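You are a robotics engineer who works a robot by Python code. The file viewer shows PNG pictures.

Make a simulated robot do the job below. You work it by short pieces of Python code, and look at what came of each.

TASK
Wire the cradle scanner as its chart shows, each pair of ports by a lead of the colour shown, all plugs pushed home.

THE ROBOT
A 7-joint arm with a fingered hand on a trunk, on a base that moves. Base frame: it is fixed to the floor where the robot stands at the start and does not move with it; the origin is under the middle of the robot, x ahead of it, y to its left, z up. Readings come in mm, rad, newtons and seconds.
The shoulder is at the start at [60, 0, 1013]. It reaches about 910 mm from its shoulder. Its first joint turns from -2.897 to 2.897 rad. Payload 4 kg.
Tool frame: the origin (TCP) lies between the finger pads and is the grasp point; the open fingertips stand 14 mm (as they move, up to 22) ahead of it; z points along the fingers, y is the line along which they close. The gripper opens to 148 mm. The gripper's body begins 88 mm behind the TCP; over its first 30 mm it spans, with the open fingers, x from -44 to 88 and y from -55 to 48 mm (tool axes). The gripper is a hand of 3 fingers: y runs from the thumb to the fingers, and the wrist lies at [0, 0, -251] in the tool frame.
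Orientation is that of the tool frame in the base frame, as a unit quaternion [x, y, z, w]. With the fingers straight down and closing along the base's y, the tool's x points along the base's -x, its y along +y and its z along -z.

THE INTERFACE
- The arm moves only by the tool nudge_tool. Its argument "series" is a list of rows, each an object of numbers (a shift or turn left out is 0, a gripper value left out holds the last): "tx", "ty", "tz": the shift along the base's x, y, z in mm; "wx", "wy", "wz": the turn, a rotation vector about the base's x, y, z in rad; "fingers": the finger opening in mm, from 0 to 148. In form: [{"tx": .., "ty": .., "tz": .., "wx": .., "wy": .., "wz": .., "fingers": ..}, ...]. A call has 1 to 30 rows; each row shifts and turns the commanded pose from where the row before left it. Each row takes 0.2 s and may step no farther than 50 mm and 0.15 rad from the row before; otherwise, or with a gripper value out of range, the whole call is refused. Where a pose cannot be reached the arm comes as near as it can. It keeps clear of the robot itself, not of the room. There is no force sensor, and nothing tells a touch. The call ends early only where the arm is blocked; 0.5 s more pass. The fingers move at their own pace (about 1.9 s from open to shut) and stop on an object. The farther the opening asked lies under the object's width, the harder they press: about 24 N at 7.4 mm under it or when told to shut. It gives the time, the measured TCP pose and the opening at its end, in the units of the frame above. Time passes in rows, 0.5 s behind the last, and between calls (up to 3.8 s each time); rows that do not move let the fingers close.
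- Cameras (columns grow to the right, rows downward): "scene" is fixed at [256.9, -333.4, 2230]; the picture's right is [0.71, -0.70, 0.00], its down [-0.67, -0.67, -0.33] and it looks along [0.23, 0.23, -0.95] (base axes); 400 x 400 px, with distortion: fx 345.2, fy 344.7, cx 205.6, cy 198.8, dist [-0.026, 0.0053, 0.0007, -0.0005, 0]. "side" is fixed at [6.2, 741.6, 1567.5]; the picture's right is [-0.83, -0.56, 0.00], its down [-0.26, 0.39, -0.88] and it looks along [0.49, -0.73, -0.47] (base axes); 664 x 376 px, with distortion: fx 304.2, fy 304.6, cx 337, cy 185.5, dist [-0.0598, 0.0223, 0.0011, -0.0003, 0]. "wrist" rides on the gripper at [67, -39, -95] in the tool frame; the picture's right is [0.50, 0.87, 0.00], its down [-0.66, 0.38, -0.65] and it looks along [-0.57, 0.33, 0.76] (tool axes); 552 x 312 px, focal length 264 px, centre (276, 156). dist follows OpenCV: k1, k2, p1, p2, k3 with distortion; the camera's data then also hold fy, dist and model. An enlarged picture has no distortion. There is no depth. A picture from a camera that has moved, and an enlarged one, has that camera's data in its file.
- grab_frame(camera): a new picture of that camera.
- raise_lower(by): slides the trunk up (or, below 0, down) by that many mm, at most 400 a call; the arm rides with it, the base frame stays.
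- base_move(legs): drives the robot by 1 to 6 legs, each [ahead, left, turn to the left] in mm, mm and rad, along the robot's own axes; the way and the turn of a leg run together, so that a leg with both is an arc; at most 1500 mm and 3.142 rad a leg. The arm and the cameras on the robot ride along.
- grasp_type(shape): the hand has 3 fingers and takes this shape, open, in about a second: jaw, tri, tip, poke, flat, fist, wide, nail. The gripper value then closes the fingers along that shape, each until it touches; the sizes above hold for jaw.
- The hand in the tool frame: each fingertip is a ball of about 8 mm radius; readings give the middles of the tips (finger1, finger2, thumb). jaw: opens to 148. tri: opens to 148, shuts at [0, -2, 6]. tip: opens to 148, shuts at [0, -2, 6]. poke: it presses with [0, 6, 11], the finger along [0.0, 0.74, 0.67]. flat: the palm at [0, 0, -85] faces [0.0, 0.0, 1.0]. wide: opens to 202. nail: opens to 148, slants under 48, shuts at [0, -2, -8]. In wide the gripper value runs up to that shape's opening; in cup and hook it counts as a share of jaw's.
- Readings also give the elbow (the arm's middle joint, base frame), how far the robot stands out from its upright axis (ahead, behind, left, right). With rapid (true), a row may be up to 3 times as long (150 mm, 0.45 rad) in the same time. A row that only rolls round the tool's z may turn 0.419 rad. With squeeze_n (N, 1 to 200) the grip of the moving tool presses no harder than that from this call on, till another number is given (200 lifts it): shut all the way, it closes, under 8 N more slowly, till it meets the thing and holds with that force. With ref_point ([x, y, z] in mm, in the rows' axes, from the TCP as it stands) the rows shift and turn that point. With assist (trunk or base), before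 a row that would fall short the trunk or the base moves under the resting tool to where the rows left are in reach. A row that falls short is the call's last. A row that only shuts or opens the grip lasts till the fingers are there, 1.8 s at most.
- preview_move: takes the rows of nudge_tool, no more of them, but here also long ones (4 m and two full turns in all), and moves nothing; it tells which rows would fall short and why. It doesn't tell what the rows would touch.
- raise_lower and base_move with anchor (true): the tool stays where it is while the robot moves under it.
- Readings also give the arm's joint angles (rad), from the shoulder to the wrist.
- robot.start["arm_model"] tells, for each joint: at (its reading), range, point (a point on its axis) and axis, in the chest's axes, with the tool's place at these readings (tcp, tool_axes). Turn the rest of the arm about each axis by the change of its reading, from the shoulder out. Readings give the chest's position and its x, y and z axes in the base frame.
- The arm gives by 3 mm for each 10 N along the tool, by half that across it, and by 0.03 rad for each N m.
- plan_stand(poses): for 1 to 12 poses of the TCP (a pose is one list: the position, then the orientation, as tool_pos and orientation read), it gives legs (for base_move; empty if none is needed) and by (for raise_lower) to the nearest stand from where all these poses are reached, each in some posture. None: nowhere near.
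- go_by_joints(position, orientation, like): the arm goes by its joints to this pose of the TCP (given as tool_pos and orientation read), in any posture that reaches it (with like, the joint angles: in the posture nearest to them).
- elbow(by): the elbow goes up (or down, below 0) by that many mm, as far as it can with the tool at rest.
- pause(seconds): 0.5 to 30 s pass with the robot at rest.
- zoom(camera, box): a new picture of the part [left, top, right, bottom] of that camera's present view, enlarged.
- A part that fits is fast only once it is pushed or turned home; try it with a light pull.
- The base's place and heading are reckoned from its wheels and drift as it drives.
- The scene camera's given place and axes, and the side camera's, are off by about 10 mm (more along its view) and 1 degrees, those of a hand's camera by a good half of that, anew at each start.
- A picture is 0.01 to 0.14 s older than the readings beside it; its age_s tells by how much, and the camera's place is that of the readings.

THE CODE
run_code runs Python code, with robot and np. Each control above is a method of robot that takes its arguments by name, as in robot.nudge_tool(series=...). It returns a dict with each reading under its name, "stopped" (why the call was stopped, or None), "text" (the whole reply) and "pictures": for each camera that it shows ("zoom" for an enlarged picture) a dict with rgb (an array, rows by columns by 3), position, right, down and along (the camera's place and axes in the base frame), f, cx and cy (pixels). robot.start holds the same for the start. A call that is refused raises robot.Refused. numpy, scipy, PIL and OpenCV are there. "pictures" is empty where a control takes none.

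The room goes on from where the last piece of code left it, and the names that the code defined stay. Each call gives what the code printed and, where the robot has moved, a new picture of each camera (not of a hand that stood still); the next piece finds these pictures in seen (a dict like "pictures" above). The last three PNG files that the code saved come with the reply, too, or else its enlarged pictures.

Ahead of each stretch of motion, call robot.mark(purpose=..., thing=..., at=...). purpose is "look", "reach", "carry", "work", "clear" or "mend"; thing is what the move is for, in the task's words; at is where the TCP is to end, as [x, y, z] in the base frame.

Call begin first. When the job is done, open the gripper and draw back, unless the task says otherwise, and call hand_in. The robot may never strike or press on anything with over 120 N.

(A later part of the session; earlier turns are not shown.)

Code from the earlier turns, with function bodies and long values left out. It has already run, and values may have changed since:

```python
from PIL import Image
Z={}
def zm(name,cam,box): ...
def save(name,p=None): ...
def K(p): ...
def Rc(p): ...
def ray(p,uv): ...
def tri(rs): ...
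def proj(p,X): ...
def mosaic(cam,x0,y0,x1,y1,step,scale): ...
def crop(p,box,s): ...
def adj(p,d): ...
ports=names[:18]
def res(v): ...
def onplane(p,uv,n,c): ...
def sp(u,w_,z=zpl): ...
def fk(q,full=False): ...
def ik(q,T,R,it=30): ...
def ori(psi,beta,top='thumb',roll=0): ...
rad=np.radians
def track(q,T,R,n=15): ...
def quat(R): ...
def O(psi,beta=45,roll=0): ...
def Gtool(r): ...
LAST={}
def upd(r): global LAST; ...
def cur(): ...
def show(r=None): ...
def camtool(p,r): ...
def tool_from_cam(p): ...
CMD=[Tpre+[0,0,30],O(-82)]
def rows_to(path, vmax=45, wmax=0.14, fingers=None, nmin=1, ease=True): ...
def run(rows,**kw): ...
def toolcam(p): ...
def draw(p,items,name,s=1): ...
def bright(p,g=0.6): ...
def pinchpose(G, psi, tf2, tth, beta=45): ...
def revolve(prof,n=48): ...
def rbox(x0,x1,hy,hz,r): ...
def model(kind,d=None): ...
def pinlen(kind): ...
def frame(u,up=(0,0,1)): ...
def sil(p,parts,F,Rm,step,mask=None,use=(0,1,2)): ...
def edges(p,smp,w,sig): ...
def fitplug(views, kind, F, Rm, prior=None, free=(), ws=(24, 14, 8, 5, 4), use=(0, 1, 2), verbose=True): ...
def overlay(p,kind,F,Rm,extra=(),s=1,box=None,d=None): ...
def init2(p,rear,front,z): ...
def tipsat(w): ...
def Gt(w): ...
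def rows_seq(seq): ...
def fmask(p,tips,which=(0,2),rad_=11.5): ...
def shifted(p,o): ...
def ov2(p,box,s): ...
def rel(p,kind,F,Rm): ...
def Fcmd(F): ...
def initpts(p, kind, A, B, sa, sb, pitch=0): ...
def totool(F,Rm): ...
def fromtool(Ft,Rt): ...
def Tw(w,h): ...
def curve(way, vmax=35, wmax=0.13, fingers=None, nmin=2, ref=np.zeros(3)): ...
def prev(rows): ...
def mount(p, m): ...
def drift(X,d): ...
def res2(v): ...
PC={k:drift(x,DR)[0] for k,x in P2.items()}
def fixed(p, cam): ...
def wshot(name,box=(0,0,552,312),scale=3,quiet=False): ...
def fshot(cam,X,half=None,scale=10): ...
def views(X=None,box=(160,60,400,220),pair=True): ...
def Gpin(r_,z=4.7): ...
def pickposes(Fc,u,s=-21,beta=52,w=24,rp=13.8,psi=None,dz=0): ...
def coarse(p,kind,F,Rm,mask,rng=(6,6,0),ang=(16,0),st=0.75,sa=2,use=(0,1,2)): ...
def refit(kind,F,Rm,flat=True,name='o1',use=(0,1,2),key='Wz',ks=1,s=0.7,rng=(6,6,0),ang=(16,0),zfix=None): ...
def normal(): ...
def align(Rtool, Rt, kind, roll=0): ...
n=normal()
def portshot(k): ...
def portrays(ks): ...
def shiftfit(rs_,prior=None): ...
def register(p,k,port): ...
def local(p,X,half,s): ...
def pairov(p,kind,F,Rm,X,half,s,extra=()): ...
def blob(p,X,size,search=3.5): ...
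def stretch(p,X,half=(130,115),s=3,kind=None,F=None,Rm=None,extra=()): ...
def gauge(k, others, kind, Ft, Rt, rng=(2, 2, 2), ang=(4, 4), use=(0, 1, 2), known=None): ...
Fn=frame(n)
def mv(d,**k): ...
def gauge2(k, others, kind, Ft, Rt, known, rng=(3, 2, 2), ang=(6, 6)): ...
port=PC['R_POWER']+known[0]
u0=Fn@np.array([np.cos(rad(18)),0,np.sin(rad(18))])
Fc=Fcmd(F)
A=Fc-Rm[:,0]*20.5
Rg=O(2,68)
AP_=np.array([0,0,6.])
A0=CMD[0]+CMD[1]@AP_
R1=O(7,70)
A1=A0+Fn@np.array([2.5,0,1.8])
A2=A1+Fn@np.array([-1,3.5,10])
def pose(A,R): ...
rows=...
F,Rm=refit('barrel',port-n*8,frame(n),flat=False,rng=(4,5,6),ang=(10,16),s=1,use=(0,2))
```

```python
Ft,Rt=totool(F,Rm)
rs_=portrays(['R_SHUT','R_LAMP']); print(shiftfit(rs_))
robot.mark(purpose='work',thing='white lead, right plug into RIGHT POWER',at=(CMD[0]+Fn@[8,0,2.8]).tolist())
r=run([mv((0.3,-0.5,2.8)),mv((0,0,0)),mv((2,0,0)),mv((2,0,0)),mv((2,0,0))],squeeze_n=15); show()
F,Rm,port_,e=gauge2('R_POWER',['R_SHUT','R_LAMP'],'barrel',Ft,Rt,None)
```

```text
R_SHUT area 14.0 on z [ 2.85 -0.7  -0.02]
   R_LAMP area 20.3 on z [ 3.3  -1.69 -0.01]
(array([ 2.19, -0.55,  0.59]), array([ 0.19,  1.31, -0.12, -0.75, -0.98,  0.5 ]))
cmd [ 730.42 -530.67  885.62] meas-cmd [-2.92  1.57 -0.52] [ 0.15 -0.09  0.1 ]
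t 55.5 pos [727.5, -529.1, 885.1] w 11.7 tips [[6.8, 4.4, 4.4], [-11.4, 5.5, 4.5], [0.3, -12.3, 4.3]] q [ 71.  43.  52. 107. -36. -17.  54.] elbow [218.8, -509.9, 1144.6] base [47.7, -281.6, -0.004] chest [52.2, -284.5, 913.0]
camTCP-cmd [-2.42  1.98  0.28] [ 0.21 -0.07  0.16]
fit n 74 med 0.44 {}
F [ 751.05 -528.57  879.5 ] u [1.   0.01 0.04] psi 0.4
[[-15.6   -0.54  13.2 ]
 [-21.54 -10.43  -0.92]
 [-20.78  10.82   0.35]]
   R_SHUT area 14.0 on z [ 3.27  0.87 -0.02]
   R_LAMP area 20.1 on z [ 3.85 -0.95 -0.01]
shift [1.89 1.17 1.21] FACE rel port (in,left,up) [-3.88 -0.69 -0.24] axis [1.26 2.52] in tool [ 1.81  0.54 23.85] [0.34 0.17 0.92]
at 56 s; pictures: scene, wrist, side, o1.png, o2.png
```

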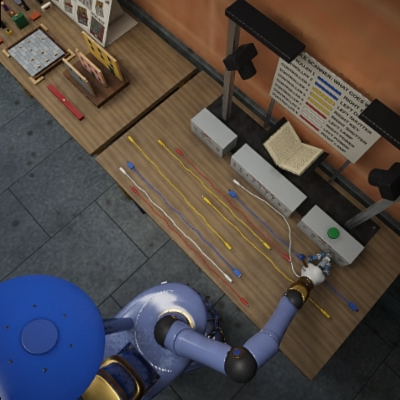

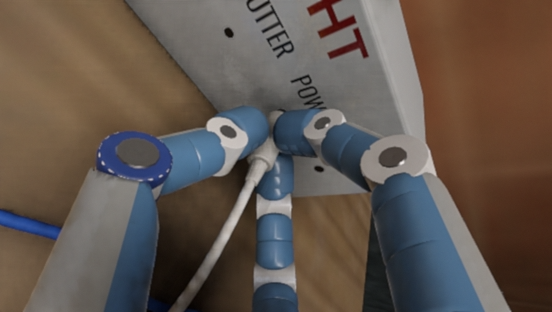

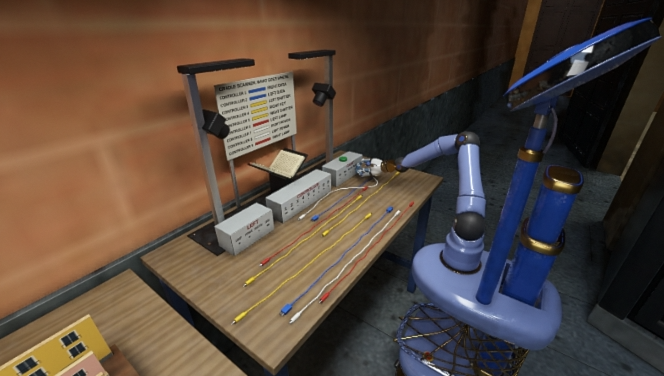

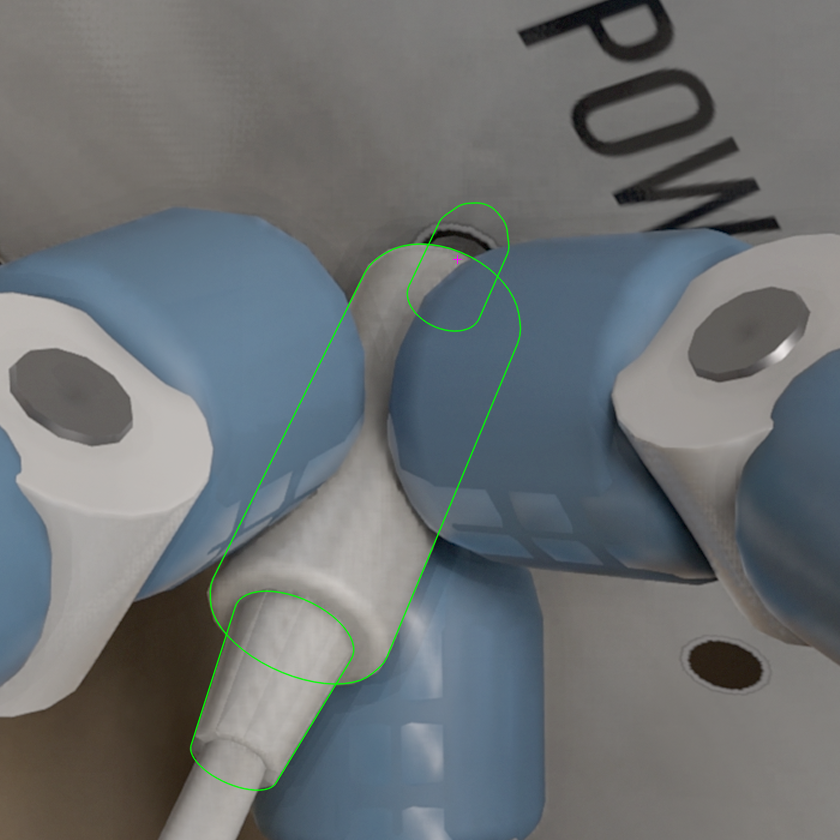

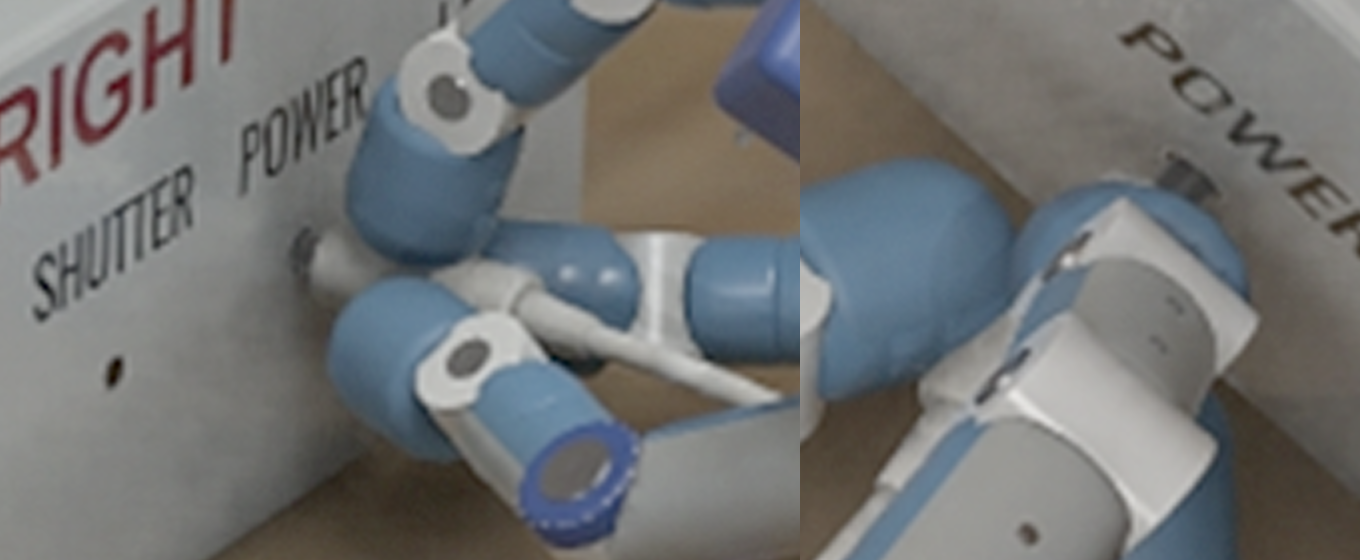

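```python
Ft,Rt=totool(F,Rm)
r=run([mv((2.5,0.3,0)),mv((2.5,0.3,0)),mv((2,0,0))],squeeze_n=15); show()
F,Rm,port_,e=gauge2('R_POWER',['R_SHUT','R_LAMP'],'barrel',Ft,Rt,None)
```

```text
cmd [ 737.43 -530.18  885.62] meas-cmd [-3.43  0.48 -1.12] [ 0.24 -0.07  0.16]
t 56.6 pos [734.0, -529.7, 884.5] w 11.8 tips [[6.8, 4.4, 4.4], [-12.1, 5.5, 5.1], [0.3, -12.3, 4.3]] q [ 70.  43.  52. 105. -35. -17.  54.] elbow [223.4, -511.6, 1143.9] base [47.7, -281.6, -0.004] chest [52.1, -284.5, 913.0]
camTCP-cmd [-4.62  1.07  1.09] [ 0.18 -0.05  0.1 ]
fit n 73 med 0.11 {}
F [ 755.43 -530.06  879.6 ] u [ 1.   -0.04  0.02] psi -2.5
[[-15.45  -0.26  13.53]
 [-20.22 -10.74  -1.51]
 [-20.89  10.86   0.57]]
   R_SHUT area 13.6 on z [ 3.17 -0.25 -0.02]
   R_LAMP area 19.5 on z [ 3.84 -2.89 -0.01]
shift [1.13 0.24 1.83] FACE rel port (in,left,up) [ 1.25 -1.17 -0.76] axis [-1.61  1.2 ] in tool [ 0.59  1.06 23.7 ] [0.3  0.2  0.93]
Traceback (most recent call last):
  File "code56", line 4, in <module>
    F,Rm,port_,e=gauge2('R_POWER',['R_SHUT','R_LAMP'],'barrel',Ft,Rt,None)
                 ~~~~~~^^^^^^^^^^^^^^^^^^^^^^^^^^^^^^^^^^^^^^^^^^^^^^^^^^^
  File "code50", line 13, in gauge2
    Image.fromarray(np.hstack([q,q2])).save('o2.png')
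                    ~~~~~~~~~^^^^^^^^
ValueError: all the input array dimensions except for the concatenation axis must match exactly, but along dimension 0, the array at index 0 has size 559 and the array at index 1 has size 560
at 57 s; pictures: scene, wrist, side, o2.png, o1.png
```

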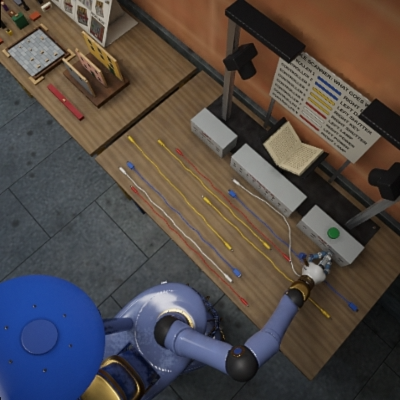

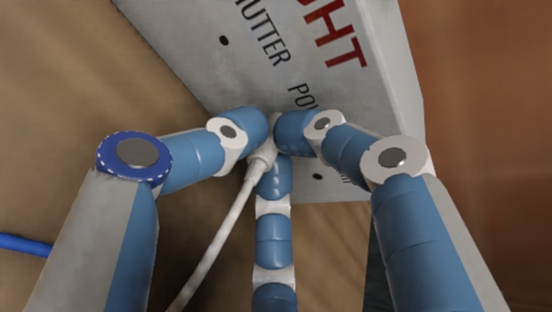

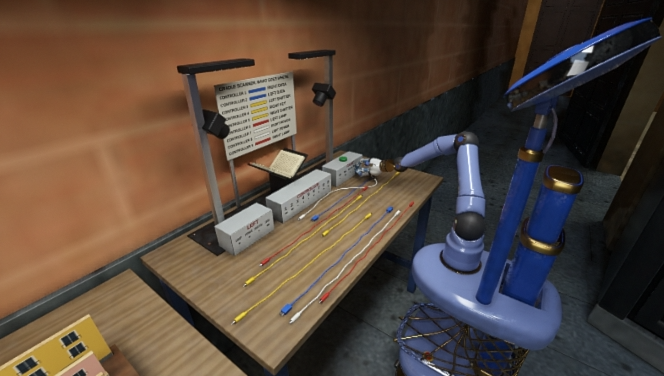

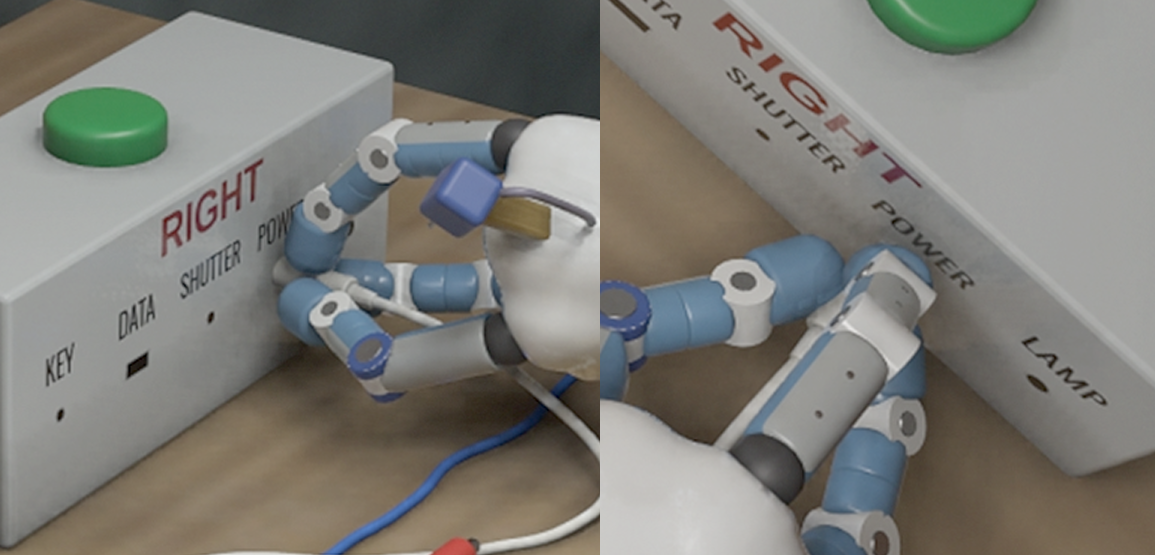

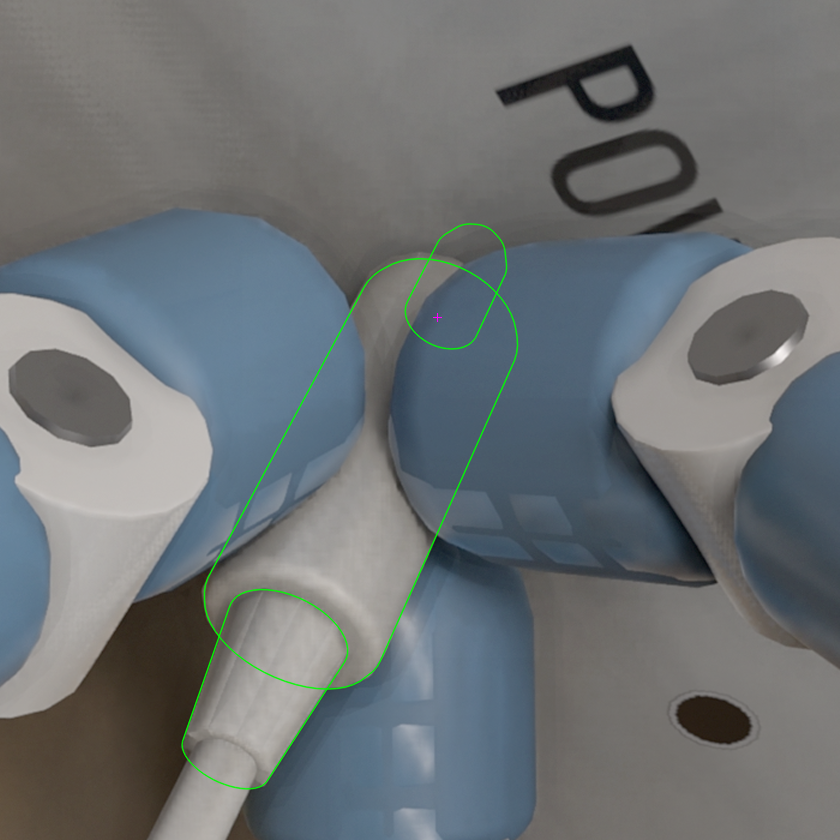

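```python
def hcat(*ims):
    h=min(i.shape[0] for i in ims); return np.hstack([i[:h] for i in ims])
def vcat(*ims):
    w=min(i.shape[1] for i in ims); return np.vstack([i[:,:w] for i in ims])
def camrel(others):
    wshot('Wz',(160,60,400,220),6,quiet=True)
    import io,contextlib
    with contextlib.redirect_stdout(io.StringIO()): rs_=portrays(others)
    sh,_=shiftfit(rs_); T=tool_from_cam(Z['Wz'])[0]
    return (T-sh-CMD[0])@Fn,(T-sh)@Fn
print(camrel(['R_SHUT','R_LAMP'])); ia=crop(bright(Z['Wz']),(400,200,950,800),0.9)['rgb']
r=run([mv((2.5,0,0))]); print(camrel(['R_SHUT','R_LAMP'])); ib=crop(bright(Z['Wz']),(400,200,950,800),0.9)['rgb']
r=run([mv((-4,0,0)),mv((-4.2,0,0))]); print(camrel(['R_SHUT','R_LAMP'])); ic=crop(bright(Z['Wz']),(400,200,950,800),0.9)['rgb']
Image.fromarray(hcat(ia,ib,ic)).save('o1.png')
```

```text
(array([-5.76,  0.75, -0.74]), array([ 739.45, -518.42,  884.88]))
cmd [ 739.93 -530.21  885.62] meas-cmd [-5.43  0.41 -1.02] [ 0.19 -0.02 -0.01]
(array([-7.78,  0.7 , -0.53]), array([ 739.94, -518.47,  885.09]))
cmd [ 731.73 -530.09  885.62] meas-cmd [ 1.07  0.19 -0.32] [ 0.34 -0.2   0.26]
(array([-1.22,  0.82, -0.85]), array([ 738.29, -518.35,  884.77]))
at 58 s; pictures: scene, wrist, side, o1.png
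```

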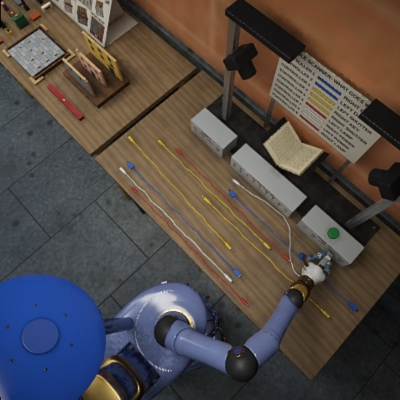

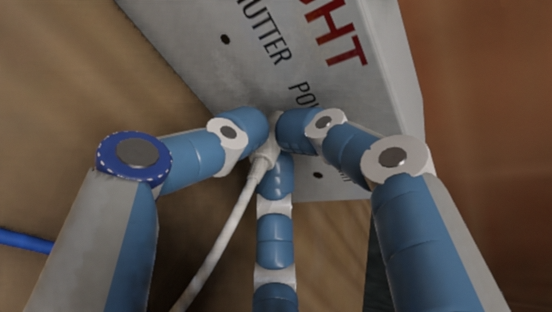

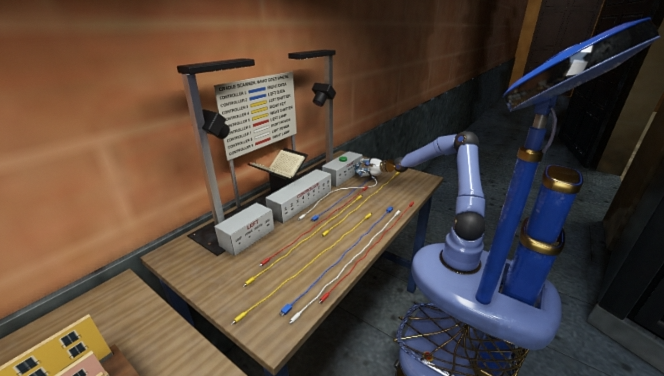

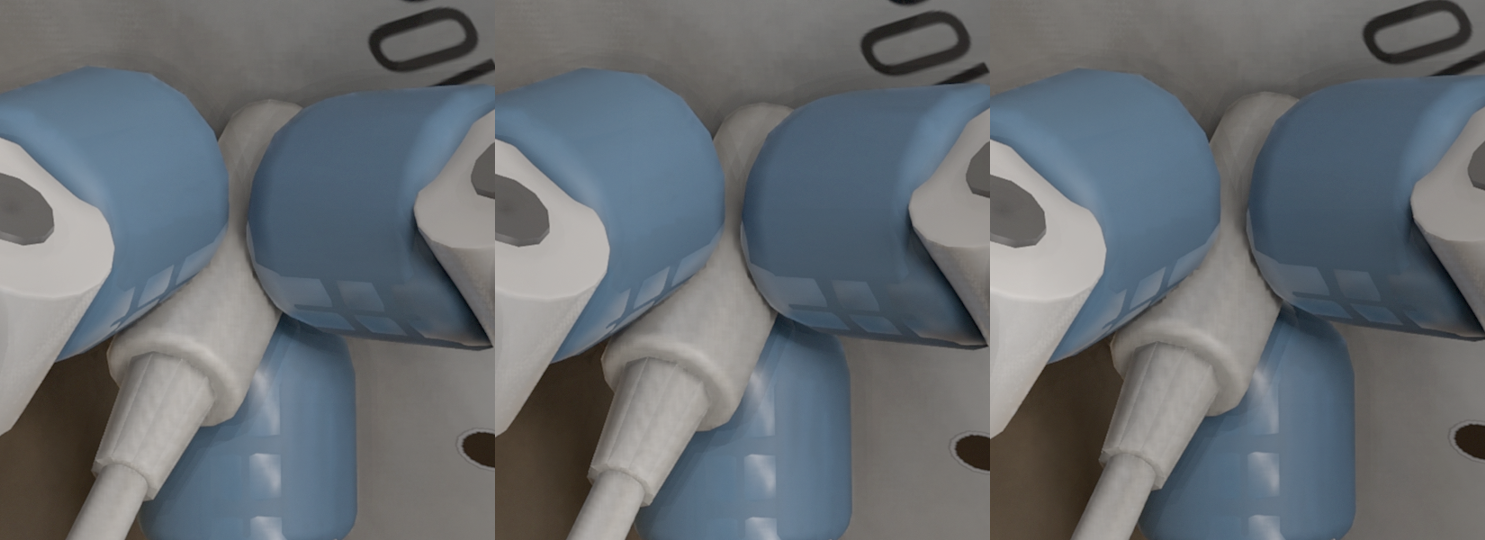

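```python
DONE={'R_POWER':'W1r'}
for k in ports: PC[k]=PC[k]+np.array([1.3,0,1.0])
q=fshot('scene',PC['W1l'],(33,33),6); q2=Z['S']
print(PC['W1l'],PC['B1l'],PC['Y2l'])
u=np.array([0.0,1,0]); Fg=PC['W1l']+u*15
Tpre,Tend,R=pickposes(Fg,u,s=-20,beta=48,psi=66,w=26)
Th=Tpre+[-12,-4,30]
robot.mark(purpose='clear',thing='white lead, right plug',at=(CMD[0]+[-35,0,35]).tolist())
T0_=CMD[0].copy()
r=run([mv((-0.5,0,0),fingers=26),mv((-3,0,1)),mv((-7,0,8))],squeeze_n=5)
rows=curve([(T0_+[-35,15,45],O(3,60)),((670,-330,965),O(25,48)),((685,-130,940),O(58,48)),(Th,R)],vmax=44,wmax=0.13); prev(rows)
robot.mark(purpose='reach',thing='white lead, left plug',at=Th.tolist())
r=run(rows); show(); views(box=(120,40,400,220))
F,Rm=refit('barrel',Fg,frame(u),rng=(9,9,0),ang=(12,0))
Image.fromarray(crop(bright(fshot('side',PC['R_POWER']-[30,0,0],(44,25),8)),(0,0,704,400),1.5)['rgb']).save('o3.png')
```

```text
[723.79 -54.74 845.41] [671.79 -79.65 845.52] [575.11 -21.75 845.54]
cmd [ 721.23 -529.94  894.62] meas-cmd [-0.13  1.24 -0.92] [ 0.19 -0.21  0.29]
preview: every row is in reach
fingertips at the last pose, as now bent (base frame): [[719.0, -45.0, 903.0], [727.0, -72.0, 880.0], [694.0, -57.0, 880.0]]
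cmd [712.25 -62.72 891.81] meas-cmd [-1.35  2.62 -1.11] [-0.07  0.26  0.04]
t 64.0 pos [710.9, -60.1, 890.7] w 25.5 tips [[17.5, 10.4, 5.2], [-18.1, 9.8, 6.6], [0.2, -21.5, 6.4]] q [ 36.  65.  85.  83. -42.  45.  29.] elbow [382.6, -436.5, 1053.2] base [47.8, -281.6, -0.004] chest [53.3, -285.3, 913.6]
camTCP-cmd [-2.6   2.51 -0.65] [-0.04  0.2  -0.11]
fit n 125 med 0.03 {}
F [725.94 -39.36 846.69] u [-0.04  1.   -0.  ] psi 92.5
[[ -4.62   9.09  56.08]
 [-30.05   2.58  32.  ]
 [-13.84  35.    32.39]]
at 64 s; pictures: scene, wrist, side, o2.png, o1.png, o3.png
```

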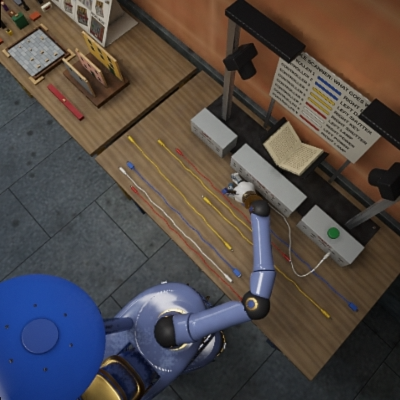

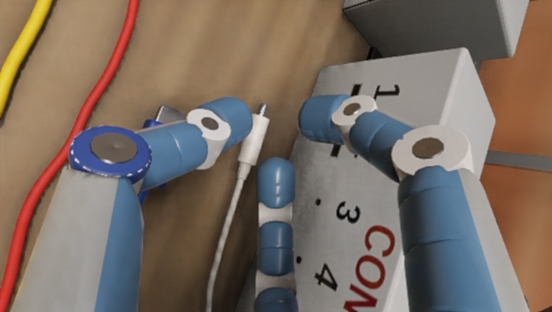

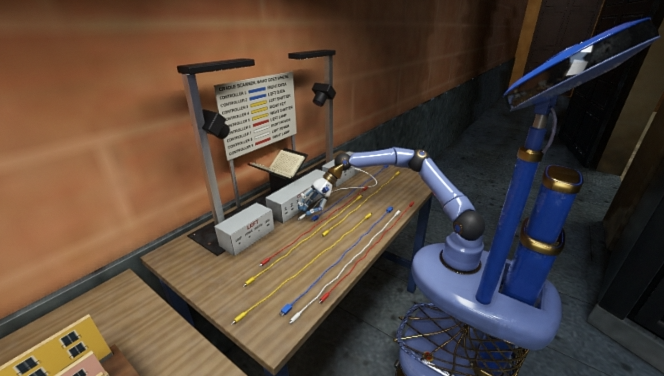

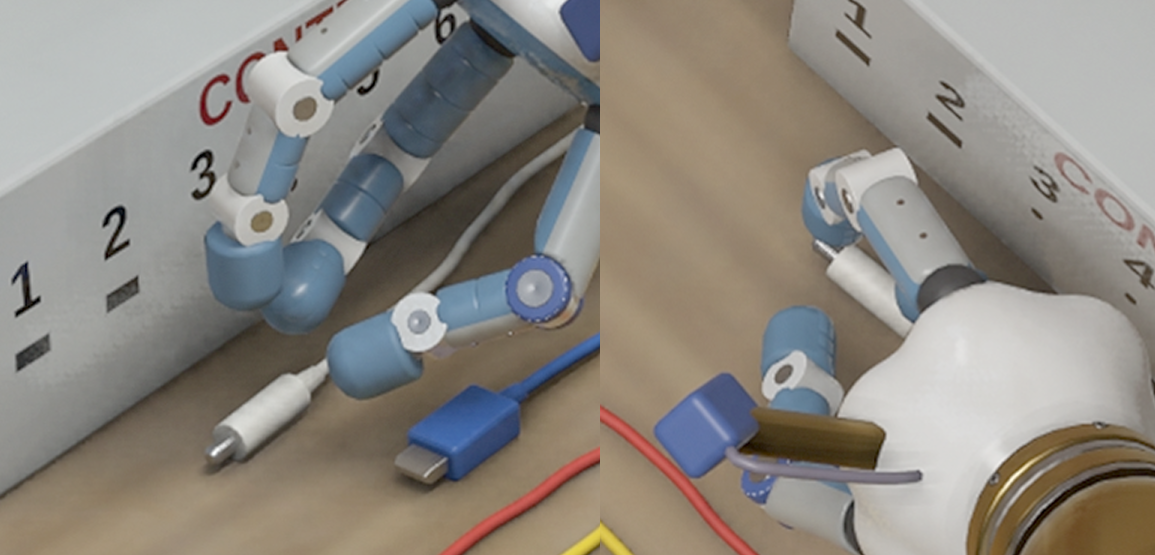

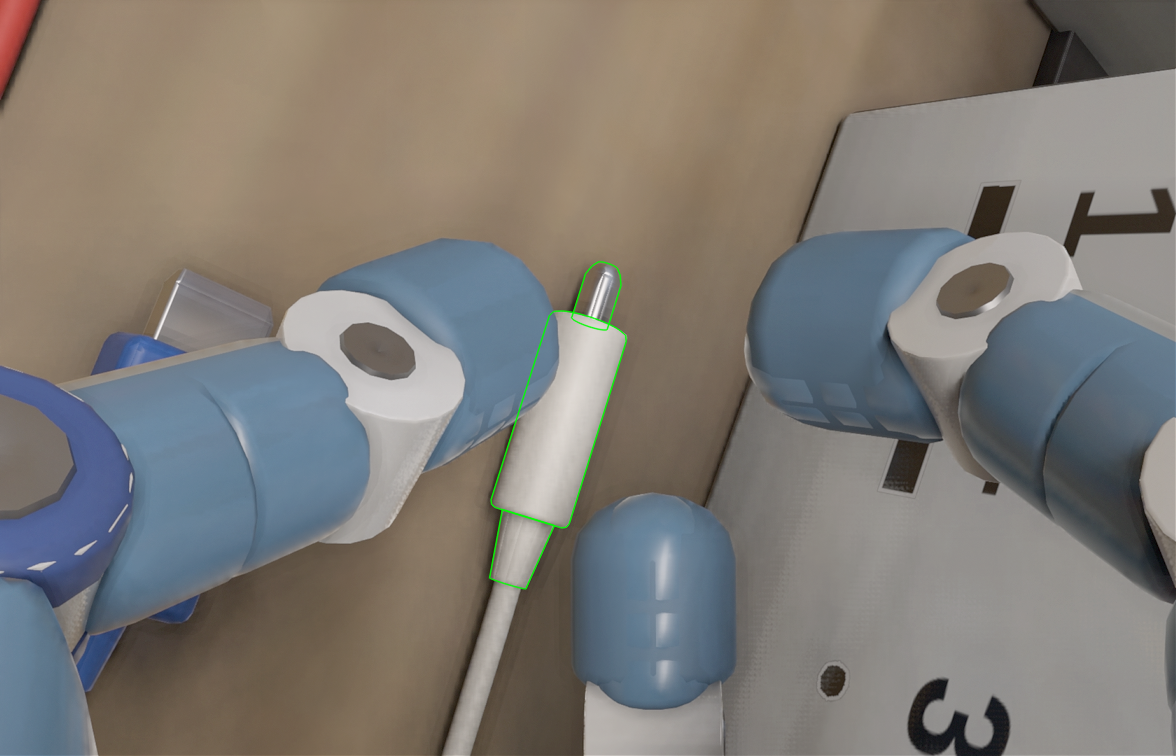

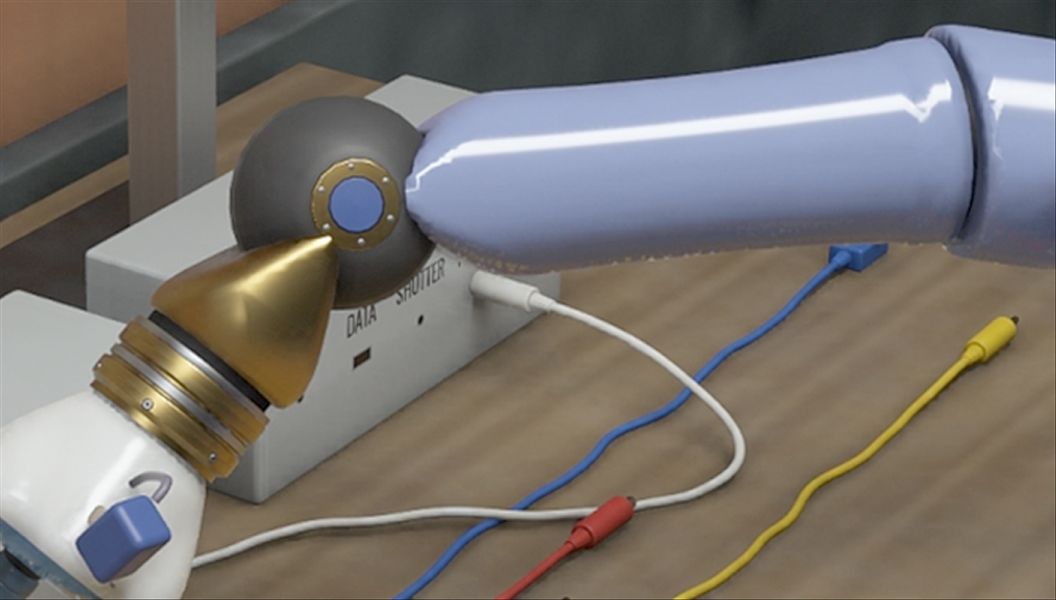

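```python
print(portrays(['C4']).keys())
def descend(F,Rm,s=-21,beta=48,w=24,psi=None,lat=0,rp=13.8,dz=0,via=True):
    u=Rm[:,0].copy(); u[2]=0; u/=np.linalg.norm(u)
    Fc=Fcmd(F)+np.cross([0,0,1],u)*lat
    Tpre,Tend,R=pickposes(Fc,u,s=s,beta=beta,w=w,psi=psi,rp=rp,dz=dz)
    way=[(Tpre+[0,0,15],R),(Tpre,R)] if via else [(Tpre,R)]
    return curve(way,vmax=9,fingers=w if abs(LAST['width']-w)>1.5 else None),Tpre,Tend
rows,Tpre,Tend=descend(F,Rm,s=-19.5,psi=67,w=26,lat=1.2)
robot.mark(purpose='reach',thing='white lead, left plug',at=Tend.tolist())
r=run(rows,squeeze_n=5); show(); views()
F,Rm=refit('barrel',F,Rm,rng=(4,4,0),ang=(8,0))
```

```text
C4 area 12.8 on z [ 4.68 -0.8  -1.02]
dict_keys(['C4'])
cmd [728.75 -60.3  861.81] meas-cmd [1.45 0.8  0.09] [ 0.32 -0.13  0.03]
t 65.4 pos [730.2, -59.5, 861.9] w 25.5 tips [[17.5, 10.4, 5.2], [-18.1, 9.8, 6.6], [0.2, -21.5, 6.4]] q [ 33.  69.  83.  78. -42.  45.  25.] elbow [396.3, -430.4, 1029.0] base [47.8, -281.6, -0.004] chest [53.5, -285.4, 913.6]
camTCP-cmd [ 0.92 -0.51 -0.01] [ 0.38 -0.04  0.  ]
fit n 157 med 0.01 {}
F [725.97 -39.91 843.91] u [-0.04  1.   -0.  ] psi 92.5
[[ -5.48 -10.53  29.64]
 [-30.6  -17.62   5.39]
 [-15.    15.1    5.75]]
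at 65 s; pictures: scene, wrist, side, o2.png, o1.png
```

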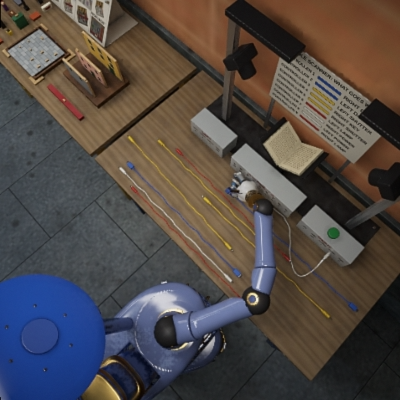

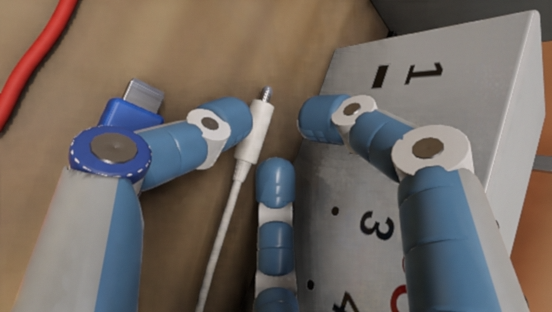

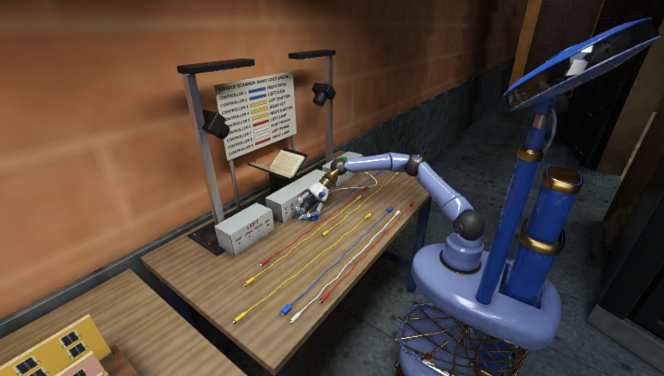

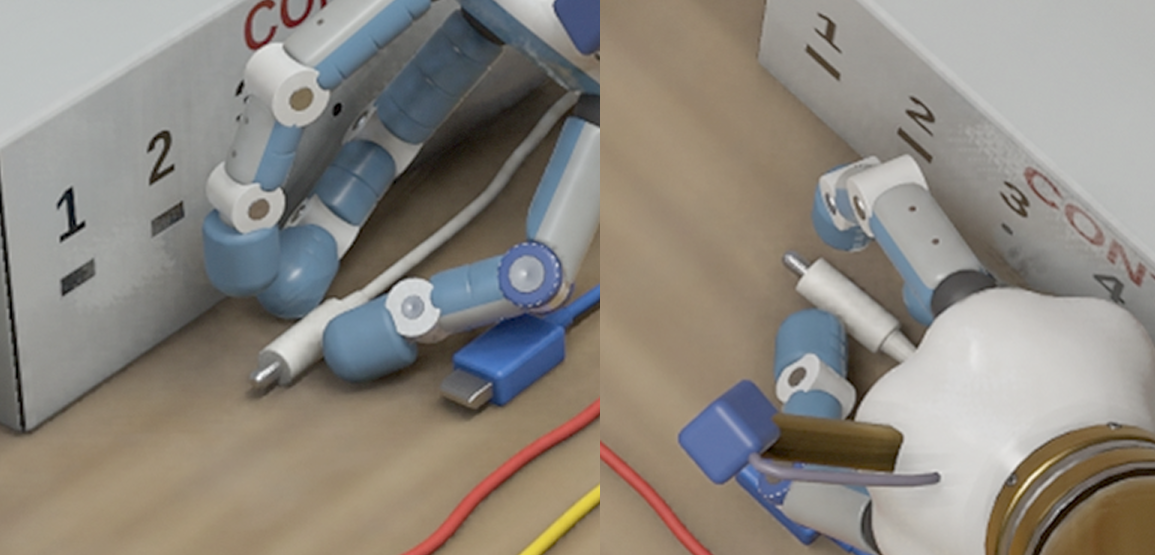

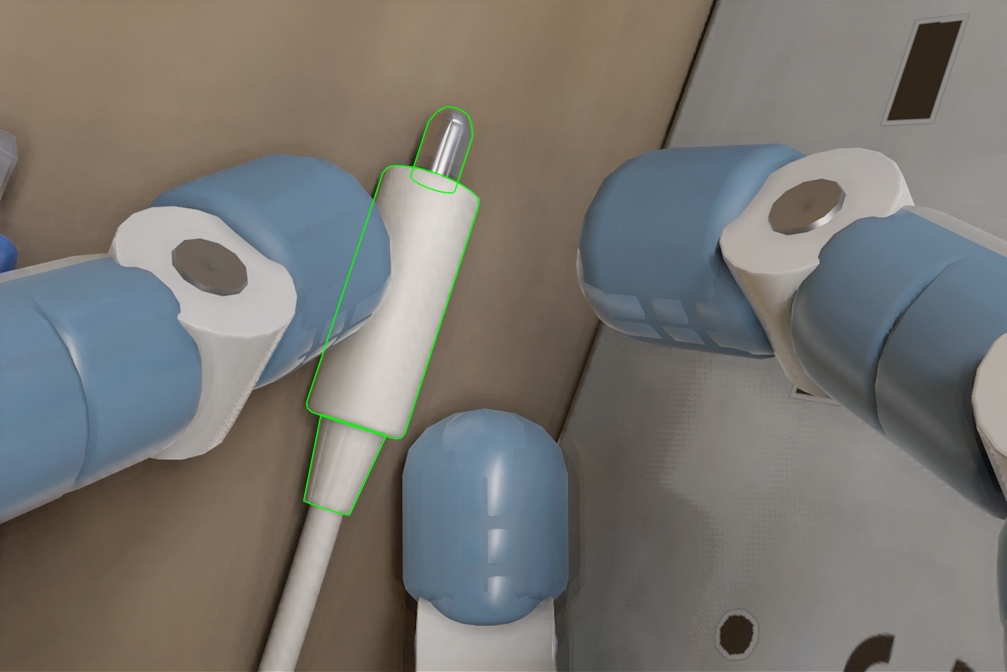

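```python
def closeon(F,Rm,kind,w,rp=13.8,beta=48,s=None,hc=3.6,sq=5,extra=0.4,hold=3):
    # from the measured place of the open tips beside the plug: down to the table, then shut
    T,R=tool_from_cam(Z['Wz']); Fr=frame(Rm[:,0]*[1,1,0])
    g=(T+R@Gt(w)-F)@Fr; g[2]-=g[0]*Rm[2,0]
    rise=(R@(Gpin(rp)-Gt(w)))@Fr
    d=np.array([0 if s is None else s-g[0]-rise[0],-g[1],-(g[2]-hc)])
    print('open tips mid',g,'move',d,'rise',rise)
    d=Fr@d; dz=-(rise[2]+extra)
    rows=[dict(tx=d[0],ty=d[1],tz=d[2]*0.7),dict(tz=d[2]*0.3+dz*0.4),dict(tz=dz*0.4,fingers=0),dict(tz=dz*0.2)]+[dict(tz=0)]*hold
    return run([{k:float(v_) for k,v_ in r_.items()} for r_ in rows],squeeze_n=sq)
r=closeon(F,Rm,'barrel',26,s=-19.5); show(); views()
F,Rm=refit('barrel',F,Rm,flat=False,rng=(4,4,1.5),ang=(24,0)); Ft,Rt=totool(F,Rm); print(Ft,Rt[:,0])
```

```text
open tips mid [-23.19  -1.73   6.14] move [ 2.5   1.73 -2.54] rise [ 1.19 -0.57  3.44]
cmd [726.91 -57.88 855.42] meas-cmd [-0.61  0.88  2.48] [0.17 0.12 0.09]
t 67.3 pos [726.3, -57.0, 857.9] w 11.6 tips [[6.2, 3.1, 4.7], [-11.8, 8.1, 5.0], [0.2, -13.0, 4.8]] q [ 33.  69.  82.  79. -43.  44.  25.] elbow [396.1, -428.4, 1032.3] base [47.8, -281.6, -0.004] chest [52.8, -285.4, 913.6]
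camTCP-cmd [-1.3  -0.3   3.67] [0.05 0.05 0.05]
fit n 117 med 0.2 {}
F [727.09 -40.   844.23] u [ 0.08  0.99 -0.11] psi 85.4
[[-12.12  -2.15  15.66]
 [-23.28 -12.12   4.47]
 [-15.95  11.     5.29]]
[ 3.32 -4.67 22.81] [0.63 0.01 0.77]
at 67 s; pictures: scene, wrist, side, o2.png, o1.png
```

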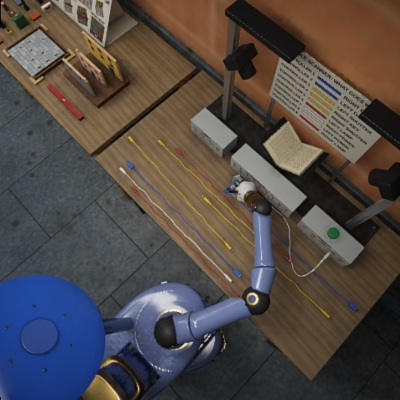

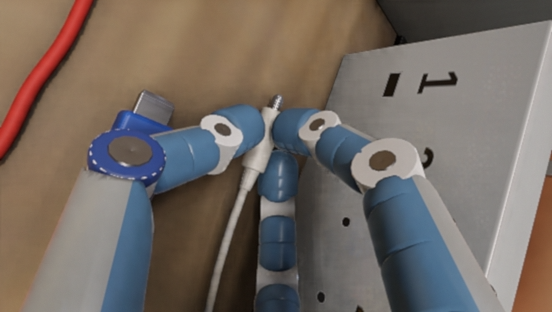

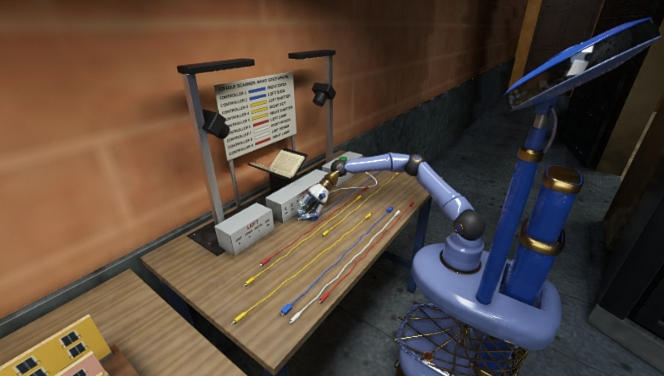

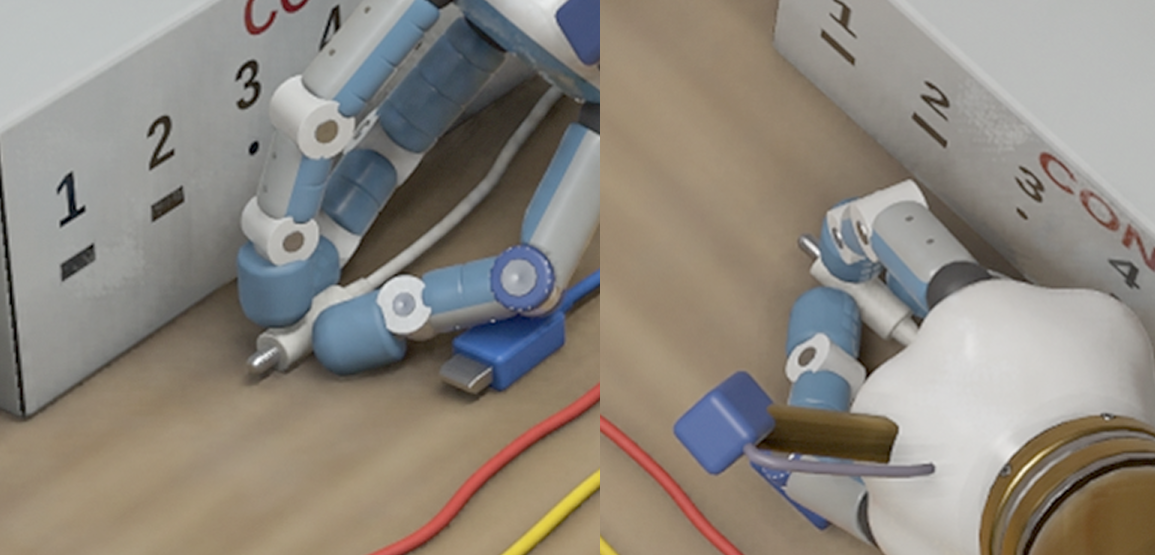

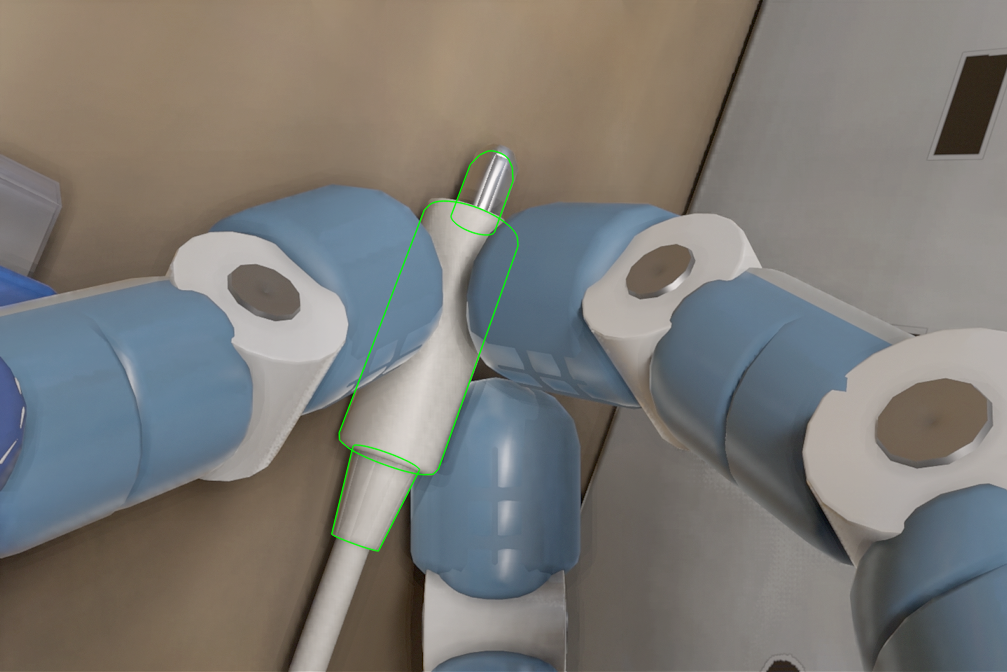

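```python
robot.mark(purpose='carry',thing='white lead, left plug to CONTROLLER 7',at=(CMD[0]+[-14,0,24]).tolist())
r=run([dict(tz=5),dict(tz=7,tx=-3),dict(tz=7,tx=-5),dict(tz=5,tx=-6)]); show(); views()
F,Rm=refit('barrel',*fromtool(Ft,Rt),flat=False,rng=(2,3,3),ang=(10,8)); Ft,Rt=totool(F,Rm); print(Ft,Rt[:,0])
```

```text
cmd [712.91 -57.88 879.42] meas-cmd [0.09 0.58 0.18] [-0.09  0.02  0.09]
t 68.6 pos [713.0, -57.3, 879.6] w 0.1 tips [[4.6, 2.9, 7.1], [-9.3, 5.2, 6.9], [0.7, -9.5, 6.9]] q [ 35.  66.  84.  82. -43.  45.  28.] elbow [388.5, -432.9, 1041.9] base [47.8, -281.6, -0.004] chest [53.4, -285.4, 913.1]
camTCP-cmd [ 0.54 -0.74  1.7 ] [-0.24 -0.03 -0.01]
fit n 98 med 0.35 {}
F [715.9  -43.04 860.99] u [ 0.07  0.97 -0.25] psi 85.9
[[-11.93  -1.75  16.95]
 [-19.62  -7.8    6.82]
 [-13.47   8.68   9.36]]
[-2.07 -5.67 24.85] [ 0.53 -0.06  0.84]
at 69 s; pictures: scene, wrist, side, o2.png, o1.png
```

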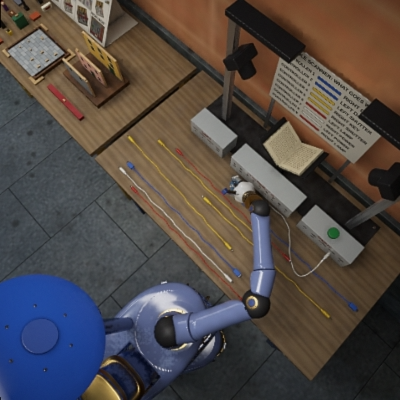

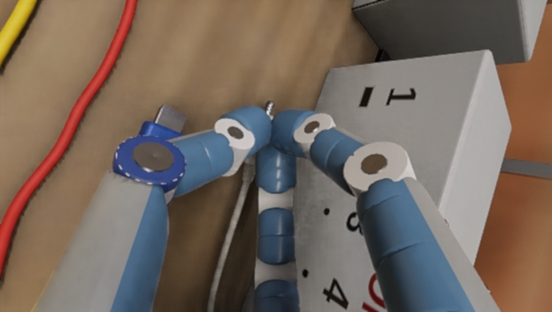

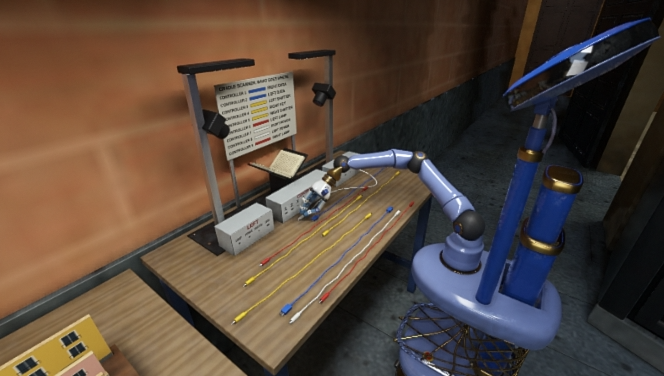

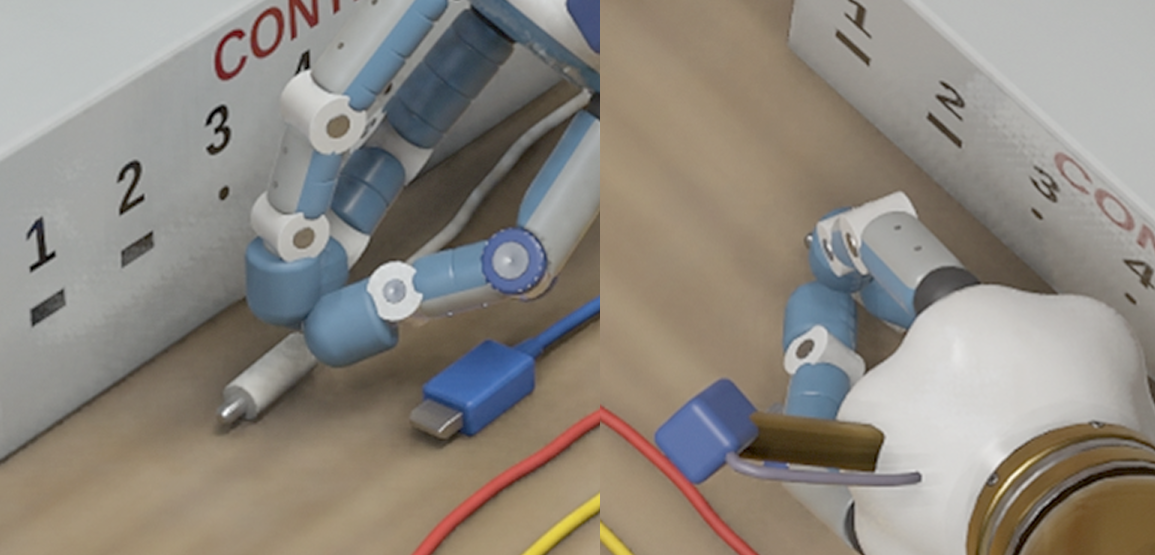

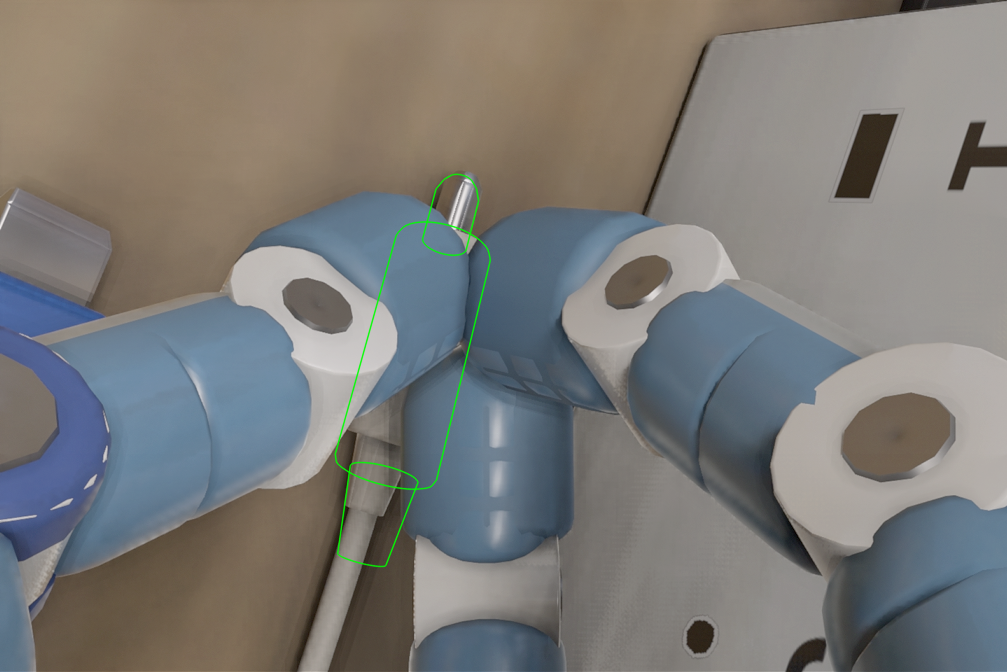

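```python
u=np.array([0.0,1,0]); Fg=PC['B1l']+u*15+[1,0,0]
Tpre,Tend,R=pickposes(Fg,u,s=-21,beta=44,psi=88,w=31,rp=18)
Th=Tpre+[-8,-3,28]
robot.mark(purpose='reach',thing='blue lead, left plug',at=Th.tolist())
r=run(curve([((CMD[0]+Th)/2+[0,0,6],O(77,46)),(Th,R)],vmax=14,wmax=0.1,fingers=31),squeeze_n=5); show(); views(box=(120,40,400,220))
F,Rm=refit('usb',Fg,frame(u),rng=(7,7,0),ang=(10,0))
p=Z['Wz']; F,Rm=fitplug([(p,fmask(p,LAST['fingertips']),1)],'usb',F,Rm,prior=lambda F,R:[R[2,0]*300,R[2,1]*300],free=('uw','uh','sw','ls','sh'),ws=(14,10,6,4,4)); print(F,Rm[:,0])
Image.fromarray(overlay(p,'usb',F,Rm,d=fitplug.d)).save('o1.png')
```

```text
cmd [664.9  -85.45 890.47] meas-cmd [-0.1  -0.65 -0.77] [ 0.18 -0.39 -0.25]
t 70.1 pos [664.8, -86.1, 889.7] w 30.8 tips [[19.8, 12.4, 5.5], [-20.3, 11.0, 6.0], [0.1, -24.1, 6.1]] q [ 36.  70.  91.  75. -37.  66.   7.] elbow [392.0, -442.8, 1026.4] base [47.8, -281.6, -0.004] chest [53.4, -285.5, 913.1]
camTCP-cmd [ 0.03 -1.37  0.91] [ 0.1  -0.37 -0.16]
fit n 131 med 0.36 {}
F [677.27 -64.72 843.26] u [ 0.01  1.   -0.  ] psi 89.3
[[ -1.74  10.78  60.42]
 [-27.29  -7.55  35.5 ]
 [-26.07  33.03  35.25]]
fit n 130 med 0.13 {'uw': np.float64(8.93), 'uh': np.float64(5.86), 'sw': np.float64(6.0), 'ls': np.float64(8.94), 'sh': np.float64(2.48)}
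[677.46 -64.58 842.68] [ 0.01  1.   -0.  ]
at 70 s; pictures: scene, wrist, side, o2.png, o1.png
```

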